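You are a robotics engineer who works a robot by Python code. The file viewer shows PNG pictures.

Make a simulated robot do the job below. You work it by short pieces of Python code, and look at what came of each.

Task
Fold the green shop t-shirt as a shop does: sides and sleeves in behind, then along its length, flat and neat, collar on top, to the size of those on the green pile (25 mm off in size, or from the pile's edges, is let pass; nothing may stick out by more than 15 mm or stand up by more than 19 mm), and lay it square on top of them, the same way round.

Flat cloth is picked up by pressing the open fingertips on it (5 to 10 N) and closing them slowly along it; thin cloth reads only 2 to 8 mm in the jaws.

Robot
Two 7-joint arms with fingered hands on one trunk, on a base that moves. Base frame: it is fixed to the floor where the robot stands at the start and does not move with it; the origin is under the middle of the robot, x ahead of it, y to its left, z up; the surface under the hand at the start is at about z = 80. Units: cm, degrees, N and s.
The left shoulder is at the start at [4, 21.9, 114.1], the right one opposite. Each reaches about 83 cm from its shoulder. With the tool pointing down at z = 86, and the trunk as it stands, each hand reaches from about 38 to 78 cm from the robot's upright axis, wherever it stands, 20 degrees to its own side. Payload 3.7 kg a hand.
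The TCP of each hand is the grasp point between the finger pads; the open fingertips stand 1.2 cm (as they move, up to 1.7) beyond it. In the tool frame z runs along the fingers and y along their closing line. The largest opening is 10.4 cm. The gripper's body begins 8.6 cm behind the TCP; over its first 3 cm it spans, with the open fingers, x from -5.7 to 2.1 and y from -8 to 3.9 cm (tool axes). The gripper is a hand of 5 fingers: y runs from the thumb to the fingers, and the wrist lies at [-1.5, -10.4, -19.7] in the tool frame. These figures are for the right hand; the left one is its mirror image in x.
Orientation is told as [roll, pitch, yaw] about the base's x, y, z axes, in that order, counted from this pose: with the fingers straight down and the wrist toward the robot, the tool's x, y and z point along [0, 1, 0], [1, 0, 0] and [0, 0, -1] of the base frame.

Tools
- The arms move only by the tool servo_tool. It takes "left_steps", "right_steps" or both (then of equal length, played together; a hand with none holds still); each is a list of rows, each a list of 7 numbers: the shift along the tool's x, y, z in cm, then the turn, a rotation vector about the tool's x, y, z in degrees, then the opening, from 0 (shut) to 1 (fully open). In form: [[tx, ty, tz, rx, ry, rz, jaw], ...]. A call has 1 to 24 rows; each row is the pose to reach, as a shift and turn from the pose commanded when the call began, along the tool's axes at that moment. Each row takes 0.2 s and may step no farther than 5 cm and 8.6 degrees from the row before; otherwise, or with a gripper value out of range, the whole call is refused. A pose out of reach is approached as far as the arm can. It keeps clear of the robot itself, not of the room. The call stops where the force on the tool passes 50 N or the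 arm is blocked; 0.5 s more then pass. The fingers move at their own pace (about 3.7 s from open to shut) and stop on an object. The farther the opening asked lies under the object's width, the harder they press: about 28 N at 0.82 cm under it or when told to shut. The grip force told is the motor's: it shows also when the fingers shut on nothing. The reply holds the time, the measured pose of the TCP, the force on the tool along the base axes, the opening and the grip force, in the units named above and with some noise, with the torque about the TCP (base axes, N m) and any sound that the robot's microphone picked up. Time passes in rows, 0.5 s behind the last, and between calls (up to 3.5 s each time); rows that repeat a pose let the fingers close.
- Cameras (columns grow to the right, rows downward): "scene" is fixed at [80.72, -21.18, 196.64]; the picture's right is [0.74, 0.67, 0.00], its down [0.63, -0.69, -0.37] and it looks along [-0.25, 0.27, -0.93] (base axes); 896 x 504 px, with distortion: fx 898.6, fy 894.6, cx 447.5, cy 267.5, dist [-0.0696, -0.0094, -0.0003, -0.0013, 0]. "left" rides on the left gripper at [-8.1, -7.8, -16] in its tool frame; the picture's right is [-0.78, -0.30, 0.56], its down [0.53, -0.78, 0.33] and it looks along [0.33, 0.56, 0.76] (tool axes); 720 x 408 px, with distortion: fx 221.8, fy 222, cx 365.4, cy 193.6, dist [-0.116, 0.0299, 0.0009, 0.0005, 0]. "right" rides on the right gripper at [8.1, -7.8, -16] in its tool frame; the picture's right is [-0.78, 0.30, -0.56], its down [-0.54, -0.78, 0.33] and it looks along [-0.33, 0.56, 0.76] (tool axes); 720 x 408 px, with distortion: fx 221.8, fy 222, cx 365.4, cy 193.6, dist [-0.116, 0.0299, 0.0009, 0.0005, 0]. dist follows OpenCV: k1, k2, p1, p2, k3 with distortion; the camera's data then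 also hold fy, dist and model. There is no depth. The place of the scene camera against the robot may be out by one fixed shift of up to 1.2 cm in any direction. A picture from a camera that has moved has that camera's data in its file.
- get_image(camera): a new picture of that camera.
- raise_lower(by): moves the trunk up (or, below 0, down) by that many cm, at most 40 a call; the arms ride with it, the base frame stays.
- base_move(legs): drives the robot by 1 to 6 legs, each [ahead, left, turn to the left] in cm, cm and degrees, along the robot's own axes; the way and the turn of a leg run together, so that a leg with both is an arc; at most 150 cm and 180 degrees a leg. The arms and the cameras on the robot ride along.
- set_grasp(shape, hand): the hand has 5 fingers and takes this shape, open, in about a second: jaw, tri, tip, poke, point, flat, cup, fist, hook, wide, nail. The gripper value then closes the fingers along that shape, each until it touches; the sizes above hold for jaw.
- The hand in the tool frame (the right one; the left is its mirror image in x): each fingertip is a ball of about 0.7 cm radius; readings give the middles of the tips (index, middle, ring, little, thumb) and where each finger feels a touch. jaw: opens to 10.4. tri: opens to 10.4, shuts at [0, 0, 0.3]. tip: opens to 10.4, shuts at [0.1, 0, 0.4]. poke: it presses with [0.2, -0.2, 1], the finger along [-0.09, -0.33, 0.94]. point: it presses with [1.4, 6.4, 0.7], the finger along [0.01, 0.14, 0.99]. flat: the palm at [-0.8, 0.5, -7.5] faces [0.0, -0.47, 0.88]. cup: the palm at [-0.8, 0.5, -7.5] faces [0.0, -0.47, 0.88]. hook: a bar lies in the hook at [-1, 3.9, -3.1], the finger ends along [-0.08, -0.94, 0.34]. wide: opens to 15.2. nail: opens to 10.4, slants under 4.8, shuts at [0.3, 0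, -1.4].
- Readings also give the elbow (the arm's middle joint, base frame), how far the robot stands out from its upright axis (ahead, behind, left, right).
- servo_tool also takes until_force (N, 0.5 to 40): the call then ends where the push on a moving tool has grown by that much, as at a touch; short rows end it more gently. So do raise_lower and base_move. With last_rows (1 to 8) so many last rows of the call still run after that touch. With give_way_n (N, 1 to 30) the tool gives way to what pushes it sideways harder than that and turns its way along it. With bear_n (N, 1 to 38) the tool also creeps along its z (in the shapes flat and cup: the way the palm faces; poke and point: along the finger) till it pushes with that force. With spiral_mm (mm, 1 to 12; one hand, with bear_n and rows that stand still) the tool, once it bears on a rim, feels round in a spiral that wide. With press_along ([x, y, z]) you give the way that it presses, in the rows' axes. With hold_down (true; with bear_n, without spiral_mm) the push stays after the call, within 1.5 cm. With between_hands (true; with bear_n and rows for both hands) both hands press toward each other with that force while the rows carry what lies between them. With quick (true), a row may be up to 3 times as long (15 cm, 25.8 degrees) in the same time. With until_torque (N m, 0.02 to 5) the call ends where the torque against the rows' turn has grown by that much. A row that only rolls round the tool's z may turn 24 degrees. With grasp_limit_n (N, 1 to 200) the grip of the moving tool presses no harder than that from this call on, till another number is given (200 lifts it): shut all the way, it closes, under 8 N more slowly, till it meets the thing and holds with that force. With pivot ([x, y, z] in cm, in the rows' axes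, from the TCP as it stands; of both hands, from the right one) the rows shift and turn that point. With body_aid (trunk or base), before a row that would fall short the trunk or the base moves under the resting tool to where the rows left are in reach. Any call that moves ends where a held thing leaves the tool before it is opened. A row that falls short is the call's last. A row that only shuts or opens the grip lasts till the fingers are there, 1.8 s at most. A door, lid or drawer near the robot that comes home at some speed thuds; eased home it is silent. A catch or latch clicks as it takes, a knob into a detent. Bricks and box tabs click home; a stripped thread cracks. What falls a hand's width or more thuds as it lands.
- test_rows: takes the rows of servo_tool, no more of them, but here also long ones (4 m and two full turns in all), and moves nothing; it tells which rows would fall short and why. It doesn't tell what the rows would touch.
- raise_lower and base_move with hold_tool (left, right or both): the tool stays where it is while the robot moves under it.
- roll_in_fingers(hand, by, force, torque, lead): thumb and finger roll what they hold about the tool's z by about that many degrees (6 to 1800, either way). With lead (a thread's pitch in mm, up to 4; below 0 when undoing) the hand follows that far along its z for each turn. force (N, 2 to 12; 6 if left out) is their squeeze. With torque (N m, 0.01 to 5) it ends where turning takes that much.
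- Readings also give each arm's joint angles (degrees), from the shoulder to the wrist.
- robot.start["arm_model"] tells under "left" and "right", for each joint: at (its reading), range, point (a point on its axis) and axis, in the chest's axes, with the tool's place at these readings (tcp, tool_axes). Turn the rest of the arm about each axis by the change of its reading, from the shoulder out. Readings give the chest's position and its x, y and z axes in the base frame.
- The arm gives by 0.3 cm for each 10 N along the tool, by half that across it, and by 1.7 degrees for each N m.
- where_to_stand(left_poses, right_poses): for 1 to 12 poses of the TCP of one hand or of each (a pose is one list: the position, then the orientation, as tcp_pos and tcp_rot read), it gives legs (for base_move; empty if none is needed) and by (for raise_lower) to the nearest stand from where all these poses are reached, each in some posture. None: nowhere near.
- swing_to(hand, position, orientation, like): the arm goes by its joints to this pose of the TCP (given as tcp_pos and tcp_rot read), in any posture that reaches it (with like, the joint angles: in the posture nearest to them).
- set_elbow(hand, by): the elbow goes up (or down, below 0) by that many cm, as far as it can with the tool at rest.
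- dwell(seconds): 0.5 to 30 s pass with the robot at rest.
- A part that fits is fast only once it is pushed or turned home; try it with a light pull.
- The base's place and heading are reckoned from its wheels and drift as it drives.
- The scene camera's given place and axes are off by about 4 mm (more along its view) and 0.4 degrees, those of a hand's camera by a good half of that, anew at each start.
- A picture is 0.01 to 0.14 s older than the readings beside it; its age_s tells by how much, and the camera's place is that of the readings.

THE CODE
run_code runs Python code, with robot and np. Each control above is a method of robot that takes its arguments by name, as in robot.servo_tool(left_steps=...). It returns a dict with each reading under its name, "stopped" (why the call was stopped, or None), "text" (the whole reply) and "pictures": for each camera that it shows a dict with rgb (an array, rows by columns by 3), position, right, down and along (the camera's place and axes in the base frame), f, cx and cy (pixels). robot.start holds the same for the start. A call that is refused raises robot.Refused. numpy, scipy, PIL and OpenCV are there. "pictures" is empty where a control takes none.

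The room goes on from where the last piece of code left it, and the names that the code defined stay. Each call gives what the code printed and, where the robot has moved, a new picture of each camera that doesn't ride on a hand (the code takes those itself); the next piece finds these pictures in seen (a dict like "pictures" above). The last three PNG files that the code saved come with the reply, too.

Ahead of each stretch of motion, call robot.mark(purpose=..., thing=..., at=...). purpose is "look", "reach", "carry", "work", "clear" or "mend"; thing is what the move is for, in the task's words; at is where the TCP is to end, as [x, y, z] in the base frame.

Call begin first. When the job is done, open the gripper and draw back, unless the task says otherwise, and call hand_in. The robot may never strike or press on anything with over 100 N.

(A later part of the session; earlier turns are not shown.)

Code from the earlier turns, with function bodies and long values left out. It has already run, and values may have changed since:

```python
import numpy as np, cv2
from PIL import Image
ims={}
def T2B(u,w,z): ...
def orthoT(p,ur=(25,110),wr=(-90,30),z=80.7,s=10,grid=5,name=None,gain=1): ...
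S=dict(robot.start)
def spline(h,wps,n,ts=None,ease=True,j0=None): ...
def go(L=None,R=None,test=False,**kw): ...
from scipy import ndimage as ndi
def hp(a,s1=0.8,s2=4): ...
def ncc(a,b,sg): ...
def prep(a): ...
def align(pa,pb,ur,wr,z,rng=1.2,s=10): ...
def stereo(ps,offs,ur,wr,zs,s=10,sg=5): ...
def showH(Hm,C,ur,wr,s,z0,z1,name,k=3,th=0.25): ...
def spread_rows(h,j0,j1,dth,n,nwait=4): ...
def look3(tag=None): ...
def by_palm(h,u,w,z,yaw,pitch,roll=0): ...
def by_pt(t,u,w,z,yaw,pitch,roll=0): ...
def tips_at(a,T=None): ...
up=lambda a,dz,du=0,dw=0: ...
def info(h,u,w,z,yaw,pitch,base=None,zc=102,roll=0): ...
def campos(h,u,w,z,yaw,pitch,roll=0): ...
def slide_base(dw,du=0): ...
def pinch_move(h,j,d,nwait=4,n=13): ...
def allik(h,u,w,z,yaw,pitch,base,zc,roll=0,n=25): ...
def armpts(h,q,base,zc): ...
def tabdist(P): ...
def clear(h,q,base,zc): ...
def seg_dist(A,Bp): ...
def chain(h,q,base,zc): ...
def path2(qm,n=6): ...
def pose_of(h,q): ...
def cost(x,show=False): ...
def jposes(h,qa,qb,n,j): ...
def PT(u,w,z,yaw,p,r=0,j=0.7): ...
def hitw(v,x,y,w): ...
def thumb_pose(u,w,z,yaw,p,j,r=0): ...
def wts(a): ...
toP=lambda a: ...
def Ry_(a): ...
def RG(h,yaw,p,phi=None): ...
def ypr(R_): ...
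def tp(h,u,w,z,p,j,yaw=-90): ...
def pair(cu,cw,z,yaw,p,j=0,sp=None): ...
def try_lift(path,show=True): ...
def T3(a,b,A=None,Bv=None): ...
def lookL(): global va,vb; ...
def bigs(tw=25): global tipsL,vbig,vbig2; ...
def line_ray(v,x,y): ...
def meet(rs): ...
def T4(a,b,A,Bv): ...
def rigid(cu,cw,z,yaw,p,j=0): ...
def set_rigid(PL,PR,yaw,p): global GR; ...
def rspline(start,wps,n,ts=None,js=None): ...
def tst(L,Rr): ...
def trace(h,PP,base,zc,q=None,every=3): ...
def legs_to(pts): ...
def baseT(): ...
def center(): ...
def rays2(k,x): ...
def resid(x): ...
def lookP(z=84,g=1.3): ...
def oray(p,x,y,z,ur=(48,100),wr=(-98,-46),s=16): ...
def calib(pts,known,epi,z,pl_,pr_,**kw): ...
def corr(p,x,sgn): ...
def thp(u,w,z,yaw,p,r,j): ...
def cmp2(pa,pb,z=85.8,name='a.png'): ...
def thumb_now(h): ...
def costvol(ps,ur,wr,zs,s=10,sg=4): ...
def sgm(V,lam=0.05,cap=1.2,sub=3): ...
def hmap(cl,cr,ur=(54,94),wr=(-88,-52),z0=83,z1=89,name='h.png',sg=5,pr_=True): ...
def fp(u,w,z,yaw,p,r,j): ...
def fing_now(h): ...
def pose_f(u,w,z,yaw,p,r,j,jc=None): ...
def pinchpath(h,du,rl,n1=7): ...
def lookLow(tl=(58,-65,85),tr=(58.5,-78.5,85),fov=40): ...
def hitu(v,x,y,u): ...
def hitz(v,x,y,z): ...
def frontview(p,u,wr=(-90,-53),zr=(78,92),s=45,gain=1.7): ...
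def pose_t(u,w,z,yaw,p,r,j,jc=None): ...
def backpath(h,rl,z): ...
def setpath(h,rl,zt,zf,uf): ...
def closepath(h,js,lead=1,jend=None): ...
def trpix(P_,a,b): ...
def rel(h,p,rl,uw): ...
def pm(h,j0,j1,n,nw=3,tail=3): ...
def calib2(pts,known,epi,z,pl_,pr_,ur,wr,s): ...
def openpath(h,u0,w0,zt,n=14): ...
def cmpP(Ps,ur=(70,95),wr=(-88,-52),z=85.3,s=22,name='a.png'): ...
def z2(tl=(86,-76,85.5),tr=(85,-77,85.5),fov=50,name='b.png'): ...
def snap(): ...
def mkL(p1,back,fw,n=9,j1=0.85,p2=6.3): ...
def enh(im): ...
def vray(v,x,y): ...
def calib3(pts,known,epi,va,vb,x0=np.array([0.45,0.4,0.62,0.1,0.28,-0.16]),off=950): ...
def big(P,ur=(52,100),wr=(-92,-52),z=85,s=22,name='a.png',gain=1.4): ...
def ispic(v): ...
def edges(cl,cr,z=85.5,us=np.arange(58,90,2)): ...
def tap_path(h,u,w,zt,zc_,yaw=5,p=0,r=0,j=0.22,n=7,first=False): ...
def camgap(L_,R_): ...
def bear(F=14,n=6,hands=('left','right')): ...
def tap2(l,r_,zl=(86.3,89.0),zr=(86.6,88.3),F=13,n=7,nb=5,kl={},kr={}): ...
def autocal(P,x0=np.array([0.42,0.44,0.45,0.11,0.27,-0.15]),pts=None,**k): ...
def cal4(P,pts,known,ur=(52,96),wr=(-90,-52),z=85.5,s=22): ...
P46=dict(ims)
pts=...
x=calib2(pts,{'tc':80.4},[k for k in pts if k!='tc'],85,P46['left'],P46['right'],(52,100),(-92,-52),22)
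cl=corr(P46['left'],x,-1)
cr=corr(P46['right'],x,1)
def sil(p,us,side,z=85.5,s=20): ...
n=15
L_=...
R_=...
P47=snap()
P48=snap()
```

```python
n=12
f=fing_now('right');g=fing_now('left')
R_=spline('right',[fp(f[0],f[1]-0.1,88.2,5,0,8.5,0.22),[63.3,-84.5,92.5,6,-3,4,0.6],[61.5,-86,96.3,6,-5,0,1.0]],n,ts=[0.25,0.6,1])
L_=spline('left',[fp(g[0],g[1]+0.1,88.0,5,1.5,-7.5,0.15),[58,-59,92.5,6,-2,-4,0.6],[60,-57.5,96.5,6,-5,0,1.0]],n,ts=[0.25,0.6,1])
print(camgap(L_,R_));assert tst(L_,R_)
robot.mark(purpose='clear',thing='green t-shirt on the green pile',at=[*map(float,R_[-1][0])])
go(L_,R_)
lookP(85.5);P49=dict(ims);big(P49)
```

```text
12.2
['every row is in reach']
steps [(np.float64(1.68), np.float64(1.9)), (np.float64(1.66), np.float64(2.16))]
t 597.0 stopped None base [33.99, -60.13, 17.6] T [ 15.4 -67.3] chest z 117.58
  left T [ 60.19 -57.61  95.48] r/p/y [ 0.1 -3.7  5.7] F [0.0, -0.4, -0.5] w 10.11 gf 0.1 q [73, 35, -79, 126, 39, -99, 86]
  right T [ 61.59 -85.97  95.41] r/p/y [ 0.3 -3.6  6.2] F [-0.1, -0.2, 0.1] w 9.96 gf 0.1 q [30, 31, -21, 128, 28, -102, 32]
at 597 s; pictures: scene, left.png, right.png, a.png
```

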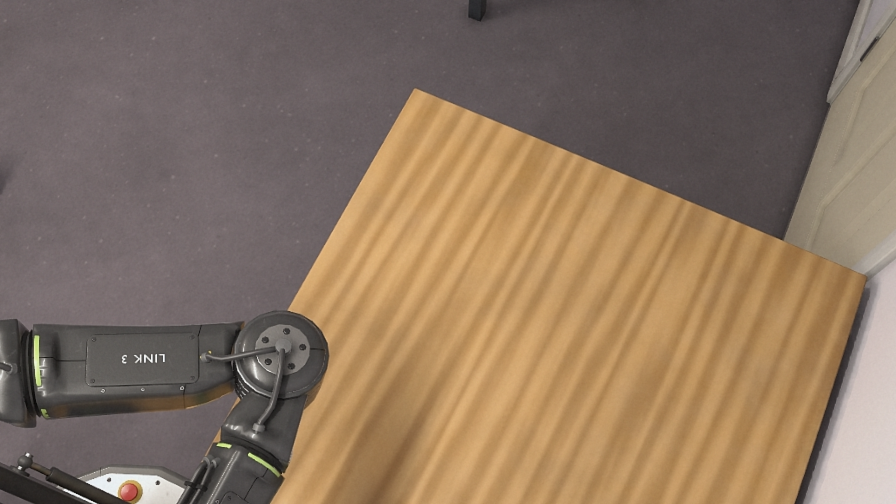

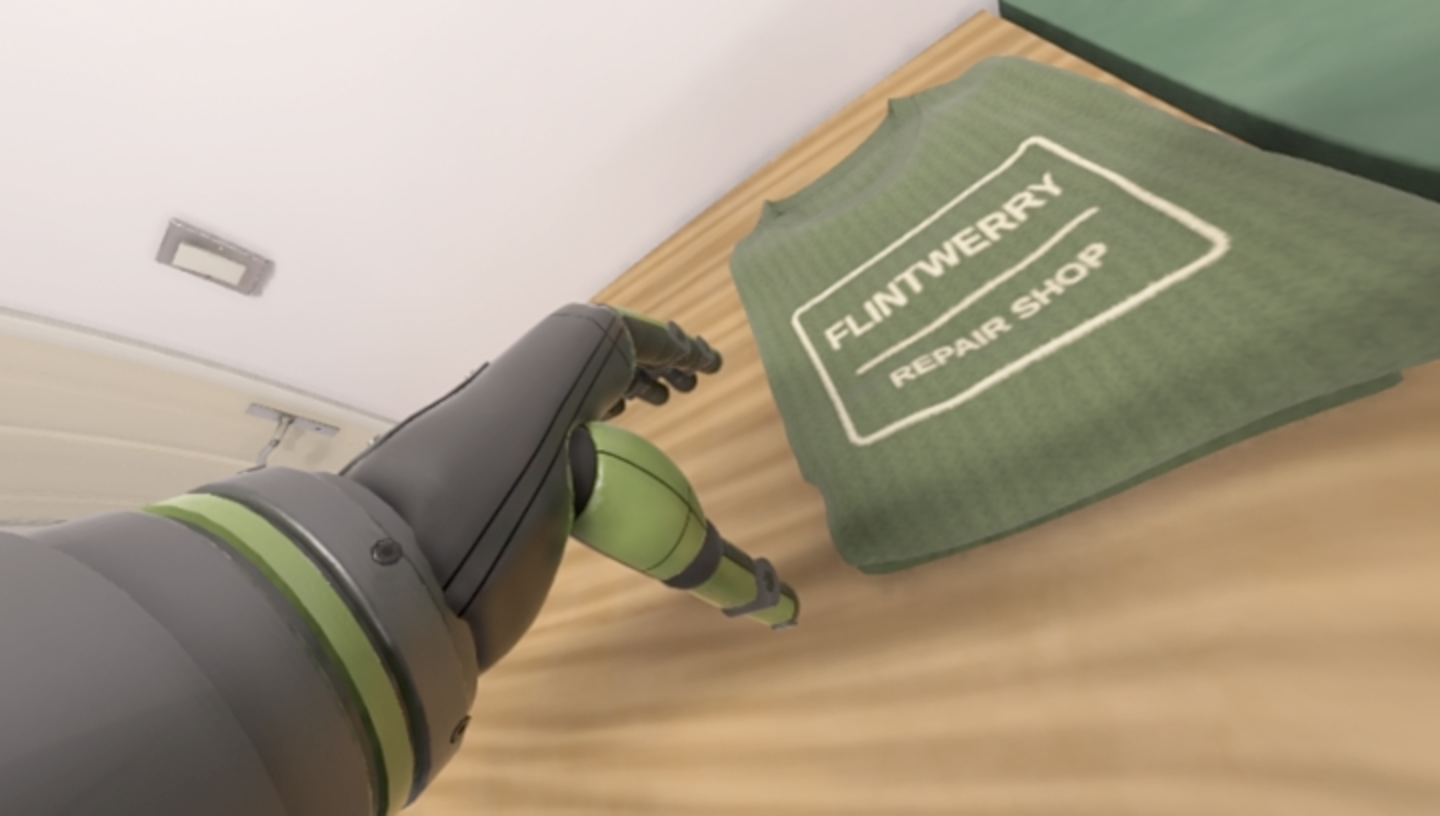

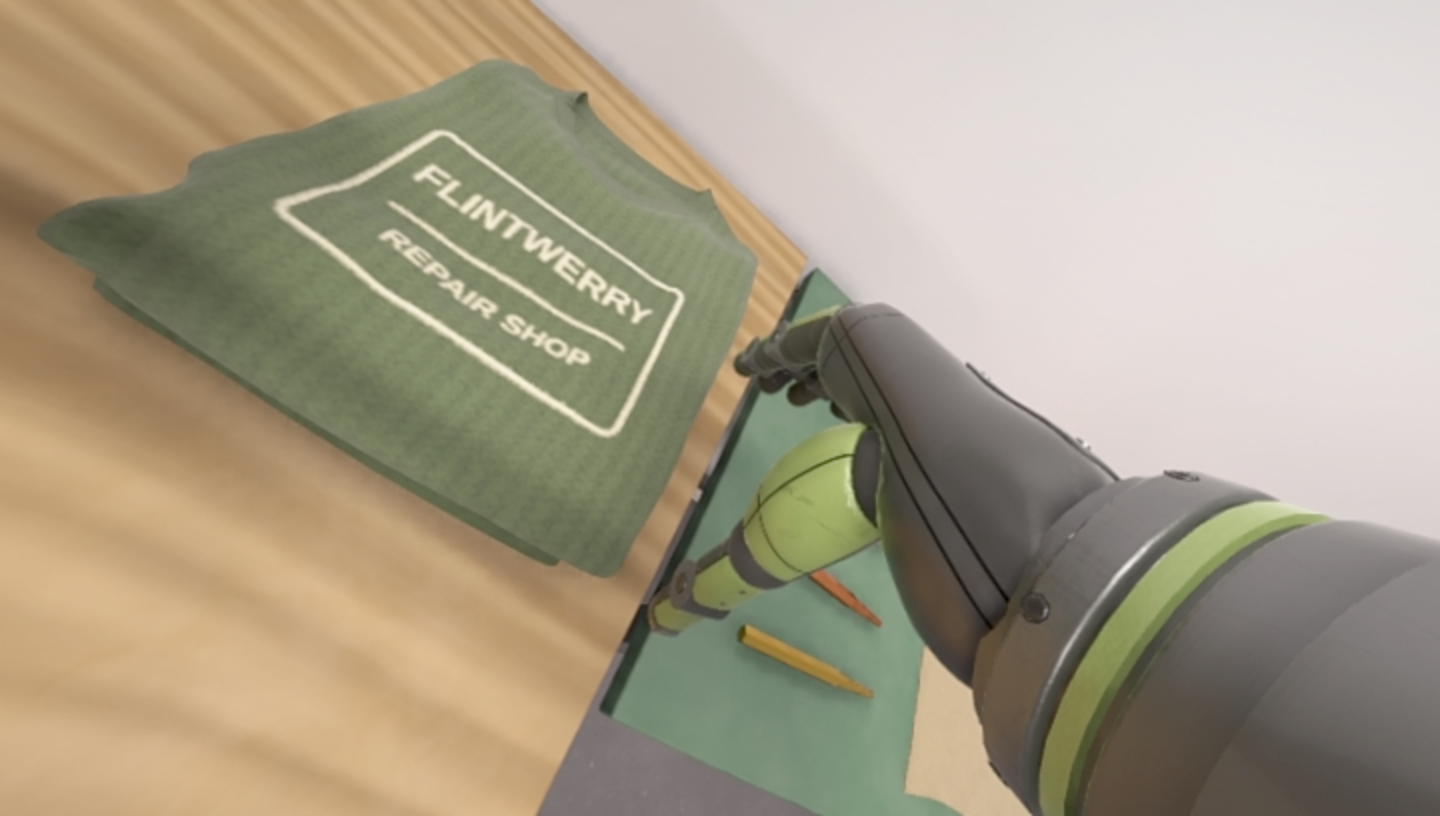

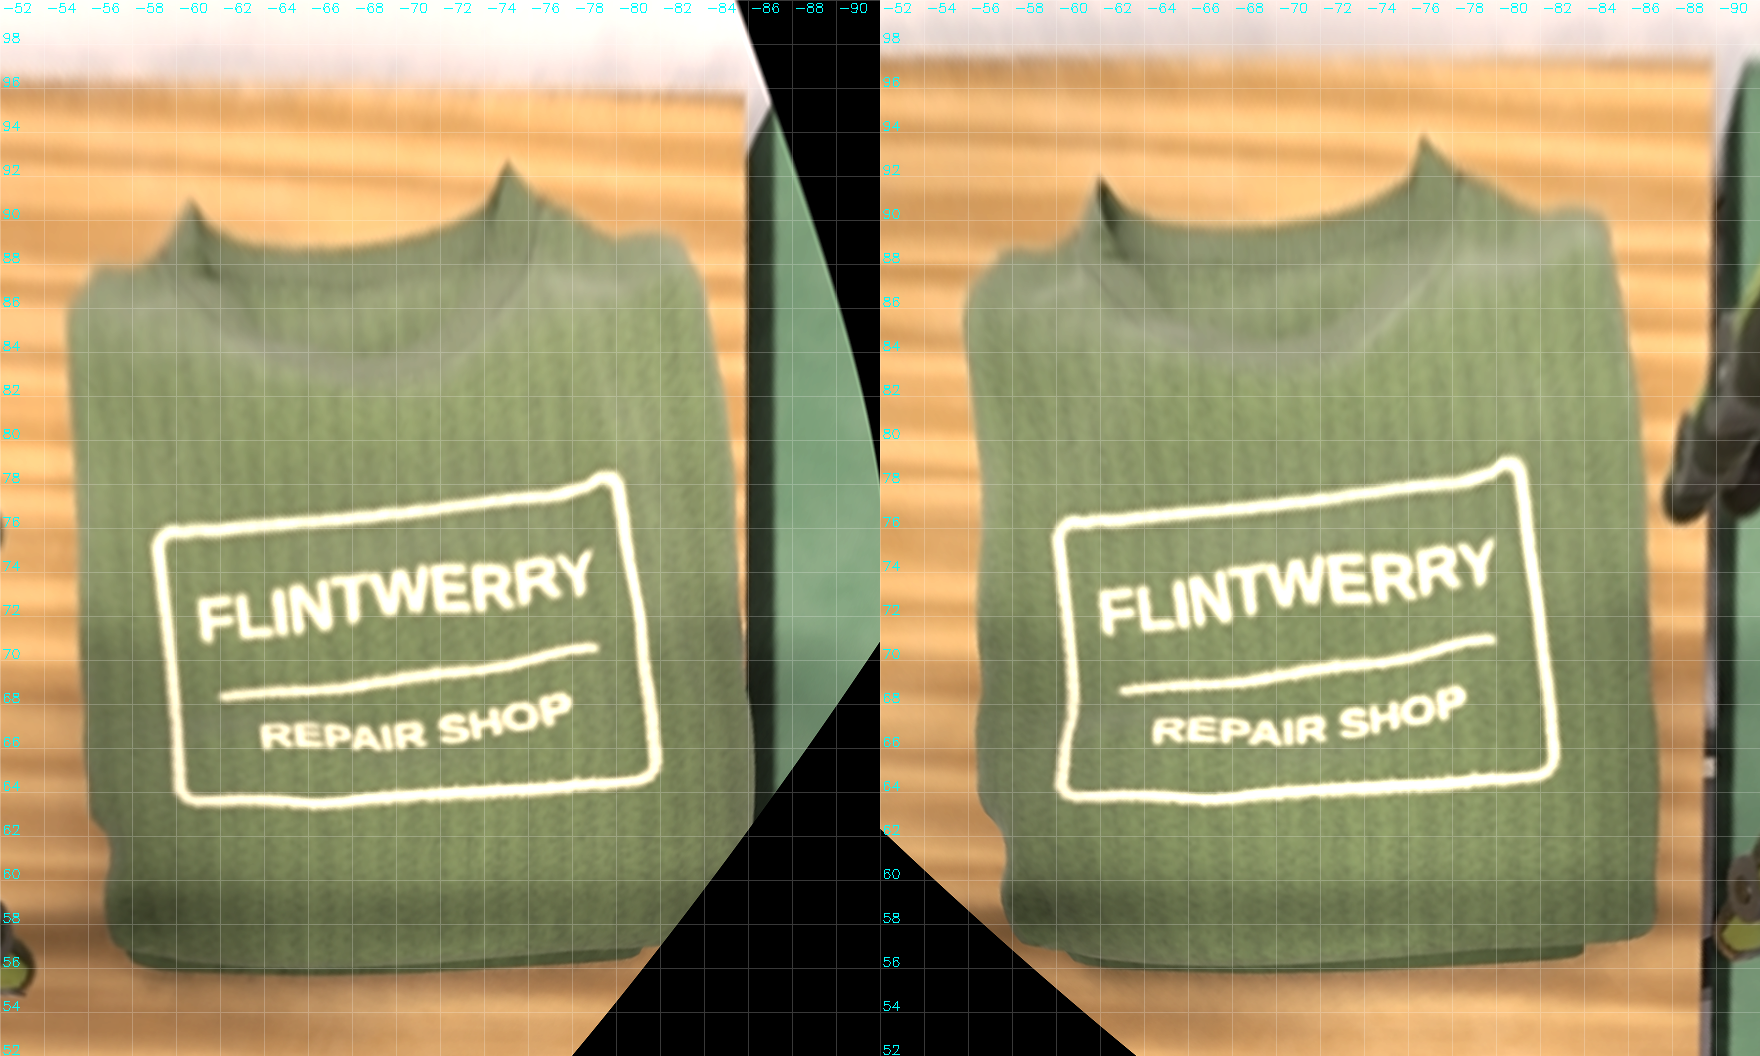

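```python
pts={'tc':((746,97),(1714,59)),'TL':((163,535),(1064,525)),'TR':((611,479),(1516,465)),'BL':((186,797),(1066,793)),'BR':((652,776),(1549,770)),'tipL':((191,200),(1099,176)),'tipR':((508,160),(1423,134)),'l1':((222,696),(1122,691)),'l2':((596,648),(1493,639))}
x=calib2(pts,{'tc':80.4},[k for k in pts if k!='tc'],85,P49['left'],P49['right'],(52,100),(-92,-52),22)
cl=corr(P49['left'],x,-1);cr=corr(P49['right'],x,1)
Hm,C=hmap(cl,cr,ur=(54,94),wr=(-90,-52))
res=edges(cl,cr)
sub=Hm[int((94-85)*10):int((94-58)*10),int((-52+58)*10):int((-52+84)*10)];cs=C[int((94-85)*10):int((94-58)*10),int((-52+58)*10):int((-52+84)*10)]
print(np.percentile(sub[cs>0.4],[1,10,50,90,99,99.8]).round(2))
Image.fromarray(np.hstack([orthoT(q,(52,96),(-90,-52),z=85.8,s=24,grid=2,gain=1.5) for q in (cl,cr)])).save('a.png')
```

```text
[ 0.42  0.48  0.33  0.09  0.28 -0.16]
   tc [104.4 -90.7  80.4] 0.02
   TL [ 75.6 -60.1  85.3] 0.0
   TR [ 77.7 -80.2  85.8] 0.02
   BL [ 62.9 -61.4  87. ] 0.02
   BR [ 64.2 -81.7  86.3] 0.04
   tipL [ 91.8 -61.3  84.8] 0.04
   tipR [ 93.4 -76.   85. ] 0.03
   l1 [ 68.3 -62.7  85.4] 0.03
   l2 [ 69.8 -79.2  86.3] 0.01
       -56   -58   -60   -62   -64   -66   -68   -70   -72   -74   -76   -78   -80   -82   -84
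  90  85.8  86.9  86.9  87.5  87.5  87.2  87.2  86.6  87.2  87.6  87.6  87.2  84.6  86.9  85.2
  88  87.3  86.7  88.2  88.7  88.8  88.5  88.5  88.5  88.7  89.0  88.8  88.4  88.1  87.8  87.0
  86  87.5  88.5  89.4  89.7  89.9  89.9  89.9  89.7  89.9  90.0  85.4  89.4  85.8  86.3  86.0
  84  87.5  89.7  89.7  90.9  90.9  90.9  90.9  90.9  85.1  85.5  85.8  86.0  86.0  86.3  86.1
  82  85.5  85.8  85.8  86.0  86.1  86.1  85.8  85.7  85.7  85.7  85.8  85.8  86.0  86.0  86.1
  80  85.2  85.5  85.5  85.7  86.0  86.0  85.7  85.7  85.5  85.4  85.5  85.7  86.1  86.0  86.1
  78  84.9  85.5  85.4  85.5  85.5  85.5  85.4  85.4  85.4  85.4  85.4  85.5  86.1  86.0  86.0
  76  84.9  85.5  85.4  85.4  85.4  85.4  85.4  85.4  85.5  85.5  85.7  85.7  86.1  86.0  86.0
  74  85.4  85.5  85.4  85.4  85.4  85.5  85.7  86.0  86.0  85.8  85.8  85.8  86.1  86.1  86.0
  72  85.5  85.7  85.4  85.4  85.4  85.4  85.7  86.0  86.0  85.7  85.7  86.0  86.3  86.3  86.1
  70  85.5  85.8  85.4  85.4  85.4  85.4  85.4  85.7  85.7  85.7  85.8  86.1  86.3  86.3  86.3
  68  85.5  86.0  85.4  85.4  85.4  85.4  85.4  85.4  85.4  85.7  86.0  86.3  86.3  86.3  86.3
  66  86.0  86.3  86.1  86.1  86.1  86.1  85.7  85.4  85.5  85.7  86.1  86.3  86.1  86.3  86.4
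  64  86.1  86.6  86.9  86.7  86.4  86.3  86.1  86.1  86.1  86.1  86.1  86.1  86.1  86.3  86.4
  62  85.8  85.7  87.2  87.0  86.9  86.4  86.0  85.8  85.5  85.5  85.5  85.8  86.0  86.3  86.4
  60  85.2  85.5  86.9  86.9  86.6  86.1  85.7  85.2  85.2  85.4  85.5  86.0  86.1  86.3     .
  58     .  85.4  85.5  85.8  85.8  85.7  85.4  85.2  85.2  85.4  85.7  85.8  86.0     .     .
 58  L  -57.6  -57.7 ->  -57.5 z 85.3 | R    nan  -86.3 ->    nan z  nan | width   nan
 60  L  -57.6  -57.5 ->  -57.7 z 85.7 | R    nan  -86.3 ->    nan z  nan | width   nan
 62  L  -57.6  -57.4 ->  -57.8 z 86.0 | R    nan  -86.5 ->    nan z  nan | width   nan
 64  L  -56.9  -56.4 ->  -57.2 z 86.4 | R    nan  -86.5 ->    nan z  nan | width   nan
 66  L  -56.6  -56.3 ->  -56.9 z 86.2 | R    nan  -86.4 ->    nan z  nan | width   nan
 68  L  -56.6  -56.6 ->  -56.7 z 85.6 | R    nan  -86.2 ->    nan z  nan | width   nan
 70  L  -56.5  -56.5 ->  -56.5 z 85.6 | R  -86.2  -86.0 ->  -85.9 z 85.9 | width  29.4
 72  L  -56.5  -56.4 ->  -56.5 z 85.7 | R  -86.1  -86.0 ->  -85.9 z 85.8 | width  29.3
 74  L  -56.4  -56.5 ->  -56.3 z 85.3 | R  -86.0  -85.8 ->  -85.7 z 85.9 | width  29.4
 76  L  -56.4  -56.6 ->  -56.2 z 85.1 | R  -86.0  -85.8 ->  -85.8 z 85.7 | width  29.6
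 78  L  -56.3  -56.5 ->  -56.1 z 85.0 | R  -86.0  -85.7 ->  -85.6 z 86.0 | width  29.5
 80  L  -56.2  -56.2 ->  -56.2 z 85.4 | R  -85.7  -85.5 ->  -85.4 z 85.9 | width  29.2
 82  L  -56.1  -56.0 ->  -56.1 z 85.6 | R  -85.5  -85.2 ->  -85.1 z 85.9 | width  29.0
 84  L  -56.0  -55.8 ->  -56.2 z 85.9 | R  -85.0  -84.8 ->  -84.8 z 85.9 | width  28.6
 86  L  -56.4  -56.3 ->  -56.5 z 85.7 | R  -84.7  -84.5 ->  -84.3 z 86.0 | width  27.9
 88  L  -58.6  -58.6 ->  -58.6 z 85.5 | R  -83.9  -84.0 ->  -84.1 z 85.2 | width  25.5
[85.2  85.35 85.8  86.4  90.9  90.9 ]
at 597 s; pictures: h.png, a.png
```

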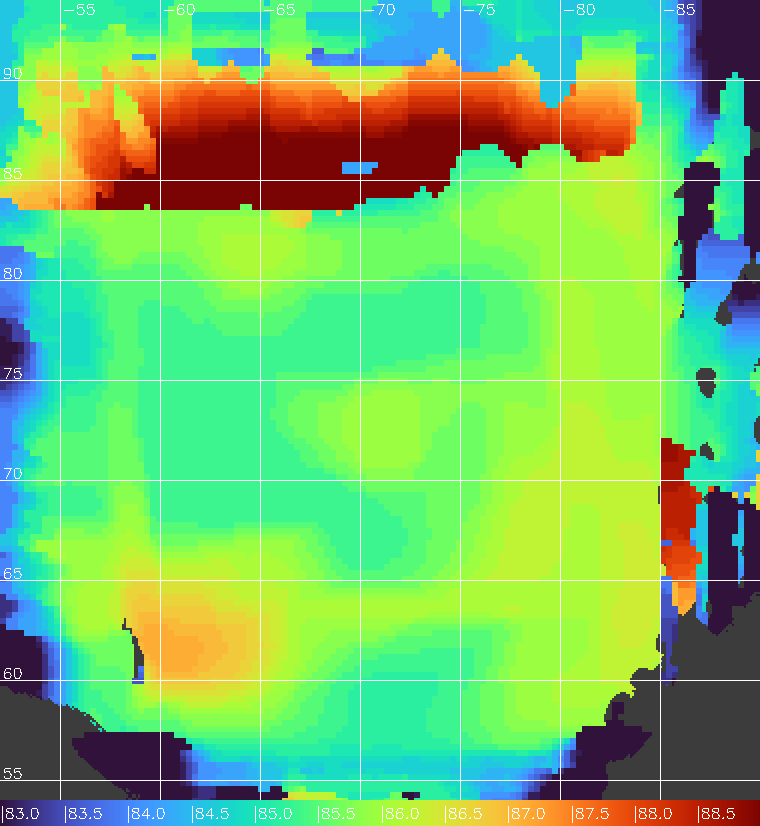

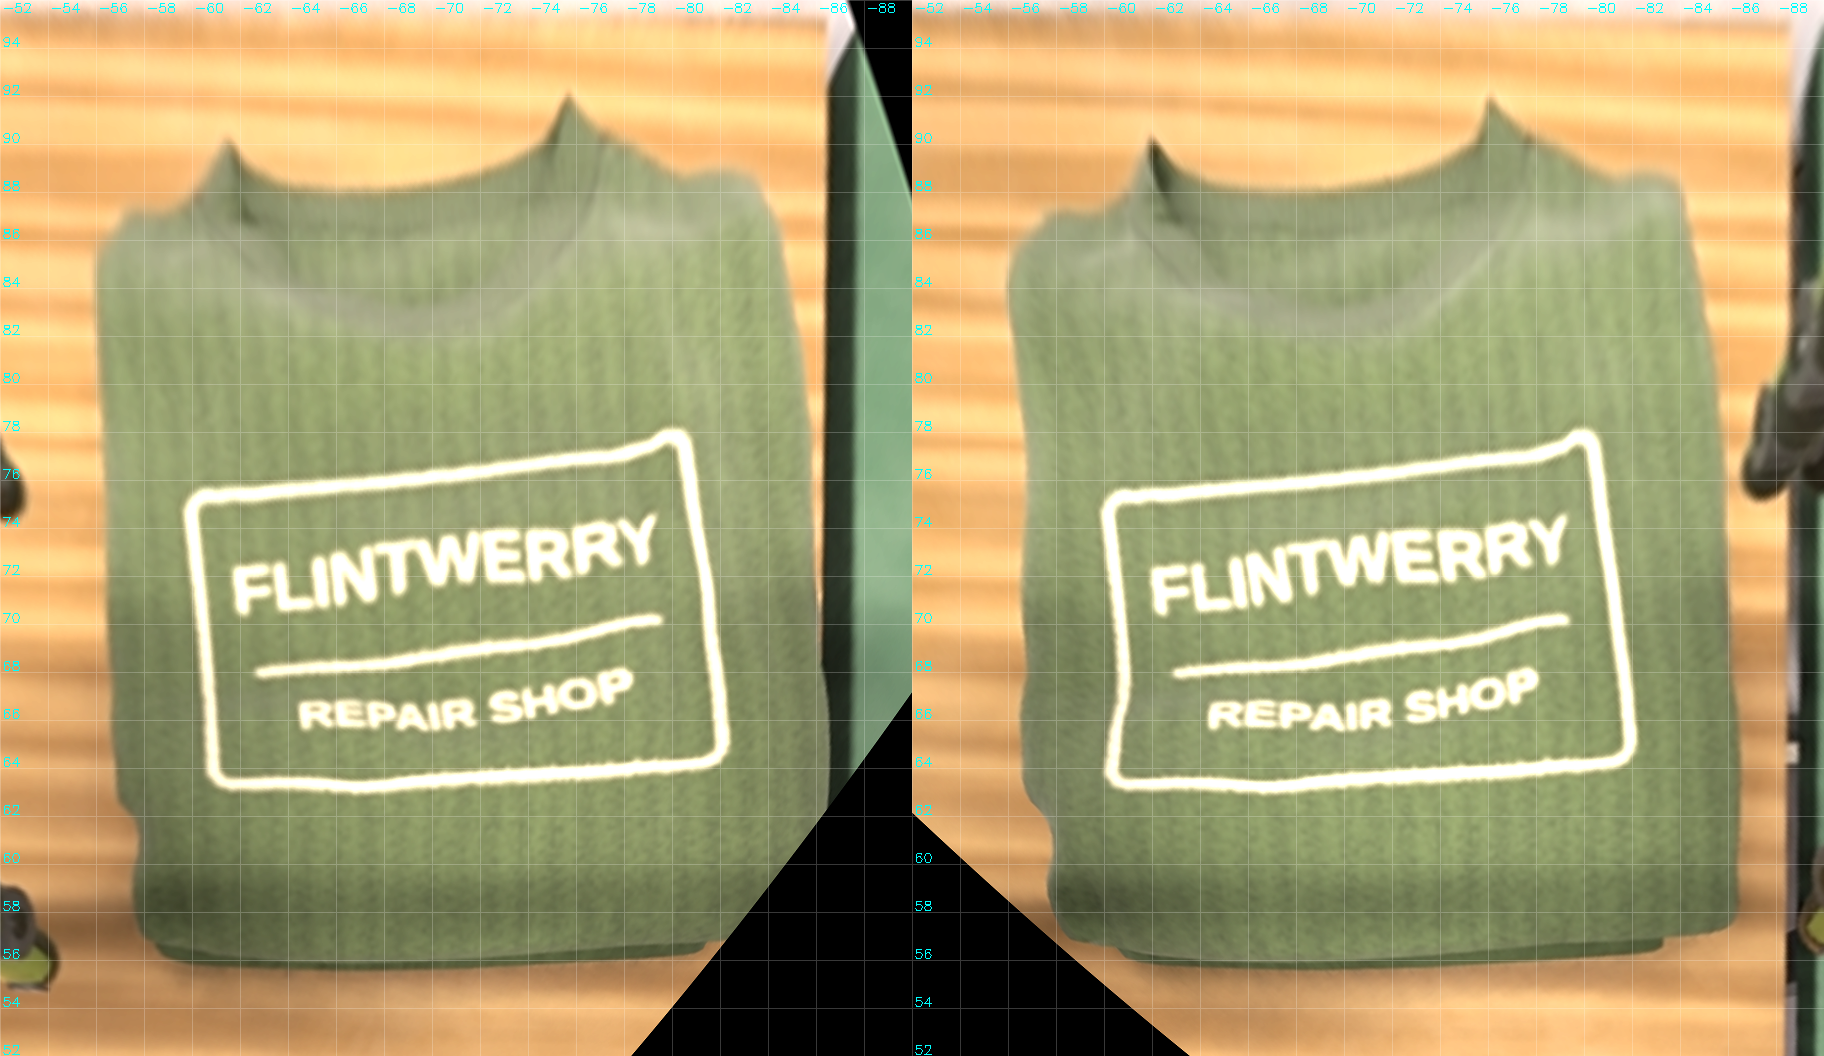

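```python
n=14
L_=spline('left',[fp(64.5,-60.2,92.5,5,1,-3,0.45),fp(64.2,-61.2,88.8,5,5,-6,0.25),fp(64.0,-61.3,86.3,5,6,-6,0.25)],n,ts=[0.42,0.73,1])
go(L=L_,test=True)
robot.mark(purpose='work',thing='lump by the fold of the green t-shirt, pressed flat',at=[*map(float,L_[-1][0])])
go(L=L_)
r=bear(16,6,['left'])
r=tap2((61.5,-61.3),None,zl=(86.3,87.6),n=6,F=18,nb=8,kl=dict(r=-6,j=0.25,p=6))
P50=snap();big(P50,ur=(52,96),wr=(-90,-52),z=85.5,s=22)
```

```text
steps [(np.float64(1.2), np.float64(1.8))]
every row is in reach
left fingertips at the last pose, as now bent (base frame): [[82.5, -39.6, 86.1], [82.0, -38.0, 85.8], [81.4, -36.4, 86.0], [80.5, -34.9, 87.7], [71.5, -43.3, 87.3]]
steps [(np.float64(1.2), np.float64(1.8))]
t 600.1 stopped None base [33.99, -60.13, 17.6] T [ 15.4 -67.3] chest z 117.6
  left T [ 62.01 -61.44  86.9 ] r/p/y [-6.1  6.1  5.2] F [0.6, -0.2, 0.2] w 2.63 gf 0.1 q [65, 31, -80, 111, 39, -85, 85]
  right T [ 61.57 -85.99  95.37] r/p/y [ 0.3 -3.6  6.2] F [0.0, 0.0, -0.1] w 9.93 gf 0.1 q [30, 31, -21, 128, 28, -102, 32]
t 601.8 stopped None base [33.99, -60.13, 17.6] T [ 15.4 -67.3] chest z 117.6
  left T [ 62.14 -61.52  85.9 ] r/p/y [-6.2  5.2  5.4] F [-0.3, 2.2, 16.7] w 2.37 gf 0.0 q [64, 31, -81, 110, 36, -84, 85]
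  right T [ 61.53 -85.96  95.39] r/p/y [ 0.3 -3.6  6.2] F [0.0, -0.3, 0.1] w 9.93 gf 0.1 q [30, 31, -21, 128, 28, -102, 32]
    left fing [ 64.07 -61.38  85.32] thumb [ 60.09 -61.74  85.82]
steps [(np.float64(1.32), np.float64(0.42))]
t 603.5 stopped None base [33.99, -60.14, 17.6] T [ 15.4 -67.3] chest z 117.59
  left T [ 59.35 -61.54  86.15] r/p/y [-5.6  6.6  4.9] F [1.3, 0.2, 1.9] w 2.39 gf 3.7 q [63, 32, -80, 116, 37, -88, 87]
  right T [ 61.59 -86.    95.38] r/p/y [ 0.3 -3.6  6.2] F [-0.1, -0.3, 0.3] w 9.93 gf 0.0 q [30, 31, -21, 128, 28, -102, 32]
t 605.2 stopped None base [33.99, -60.13, 17.6] T [ 15.4 -67.3] chest z 117.6
  left T [ 59.57 -61.58  85.71] r/p/y [-5.8  5.7  5. ] F [2.0, 4.1, 18.0] w 2.03 gf 0.5 q [62, 31, -81, 115, 35, -87, 87]
  right T [ 61.55 -85.95  95.4 ] r/p/y [ 0.3 -3.6  6.2] F [0.0, -0.2, -0.1] w 9.93 gf 0.0 q [30, 31, -21, 128, 28, -102, 32]
    left fing [ 61.51 -61.45  85.12] thumb [ 57.53 -61.78  85.65]
at 605 s; pictures: scene, a.png
```

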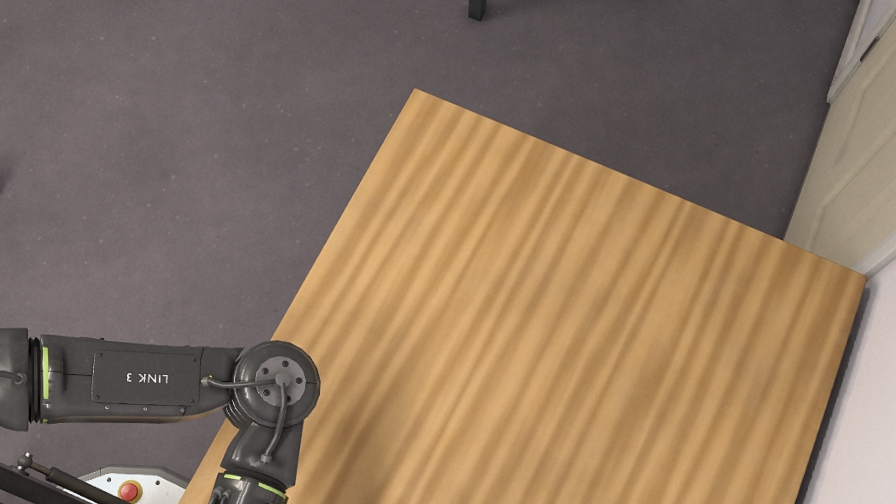

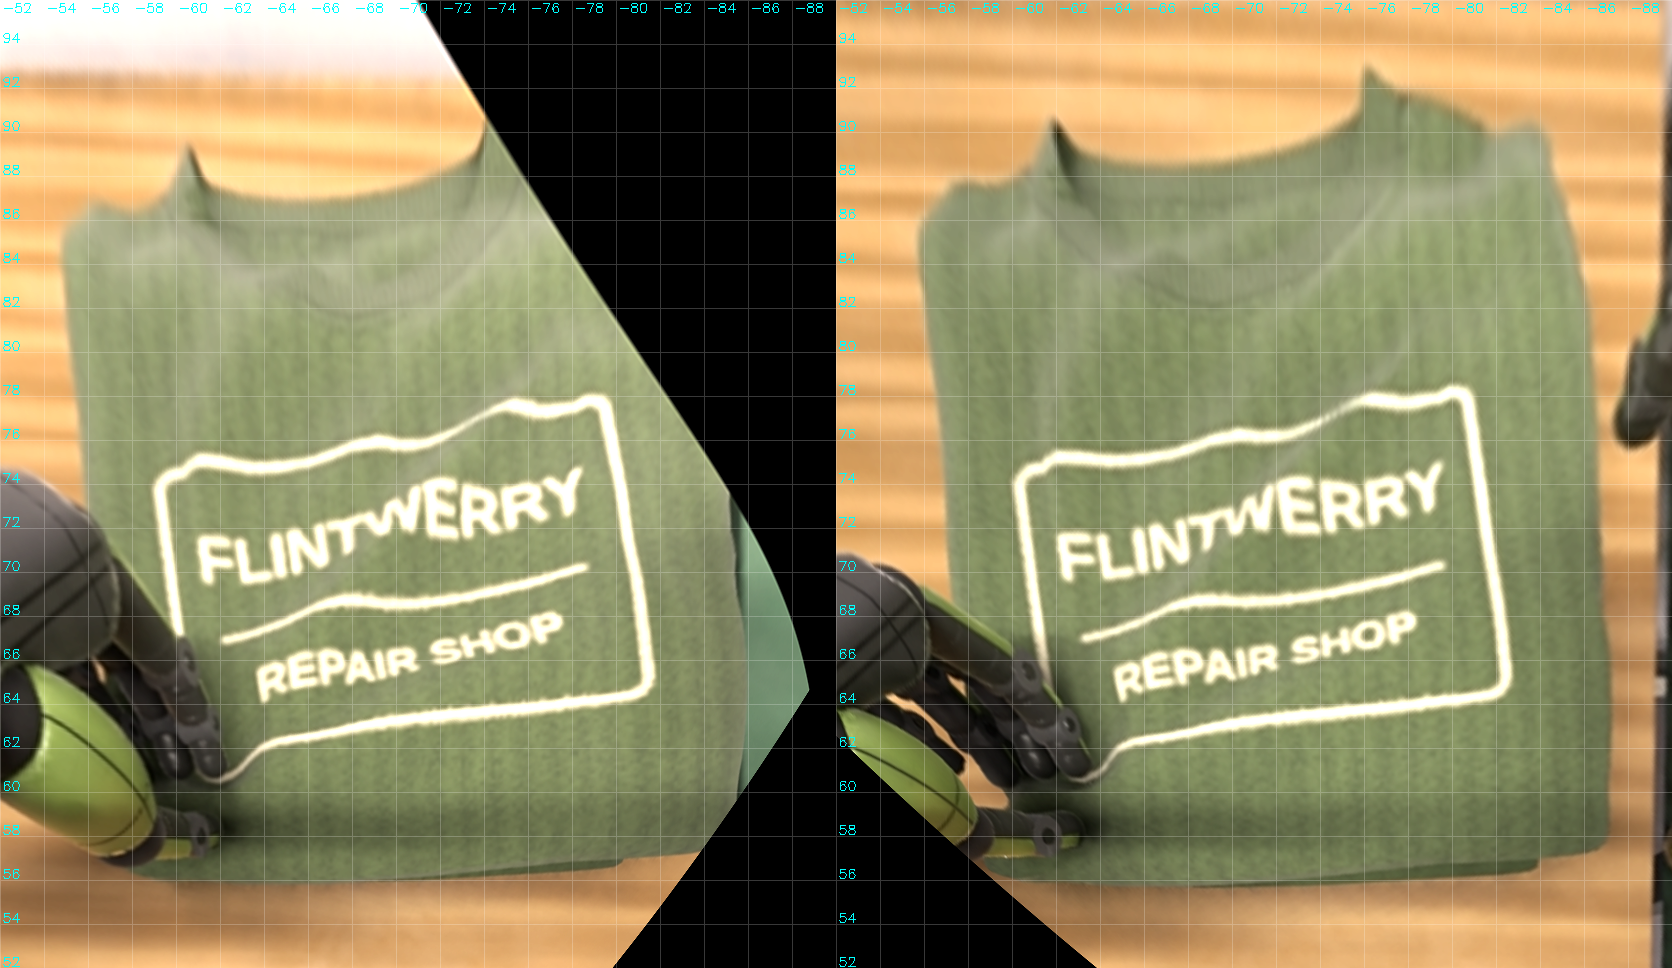

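```python
n=11
g=fing_now('left')
L_=spline('left',[fp(g[0]+0.1,g[1]+0.1,87.2,5,5.5,-6,0.25),fp(g[0]+0.4,g[1]+0.4,90.0,5,3,-5,0.25),[61,-57.8,95.5,6,-4,0,0.5]],n,ts=[0.25,0.5,1])
go(L=L_,test=True)
robot.mark(purpose='clear',thing='green t-shirt on the green pile',at=[*map(float,L_[-1][0])])
go(L=L_)
lookP(85.5);P51=dict(ims);big(P51)
```

```text
steps [(np.float64(1.55), np.float64(2.17))]
every row is in reach
left fingertips at the last pose, as now bent (base frame): [[76.3, -38.1, 94.3], [75.8, -36.5, 94.3], [74.8, -35.1, 94.6], [74.4, -33.6, 95.8], [73.3, -38.7, 94.2]]
steps [(np.float64(1.55), np.float64(2.17))]
t 607.8 stopped None base [33.99, -60.13, 17.6] T [ 15.4 -67.3] chest z 117.55
  left T [ 60.78 -57.89  94.58] r/p/y [-0.1 -3.   5.6] F [0.3, -0.5, -0.4] w 5.07 gf 0.0 q [72, 35, -78, 124, 38, -98, 85]
  right T [ 61.59 -85.99  95.38] r/p/y [ 0.3 -3.6  6.2] F [-0.1, -0.4, 0.0] w 9.93 gf 0.0 q [30, 31, -21, 128, 28, -102, 32]
at 608 s; pictures: scene, left.png, right.png, a.png
```

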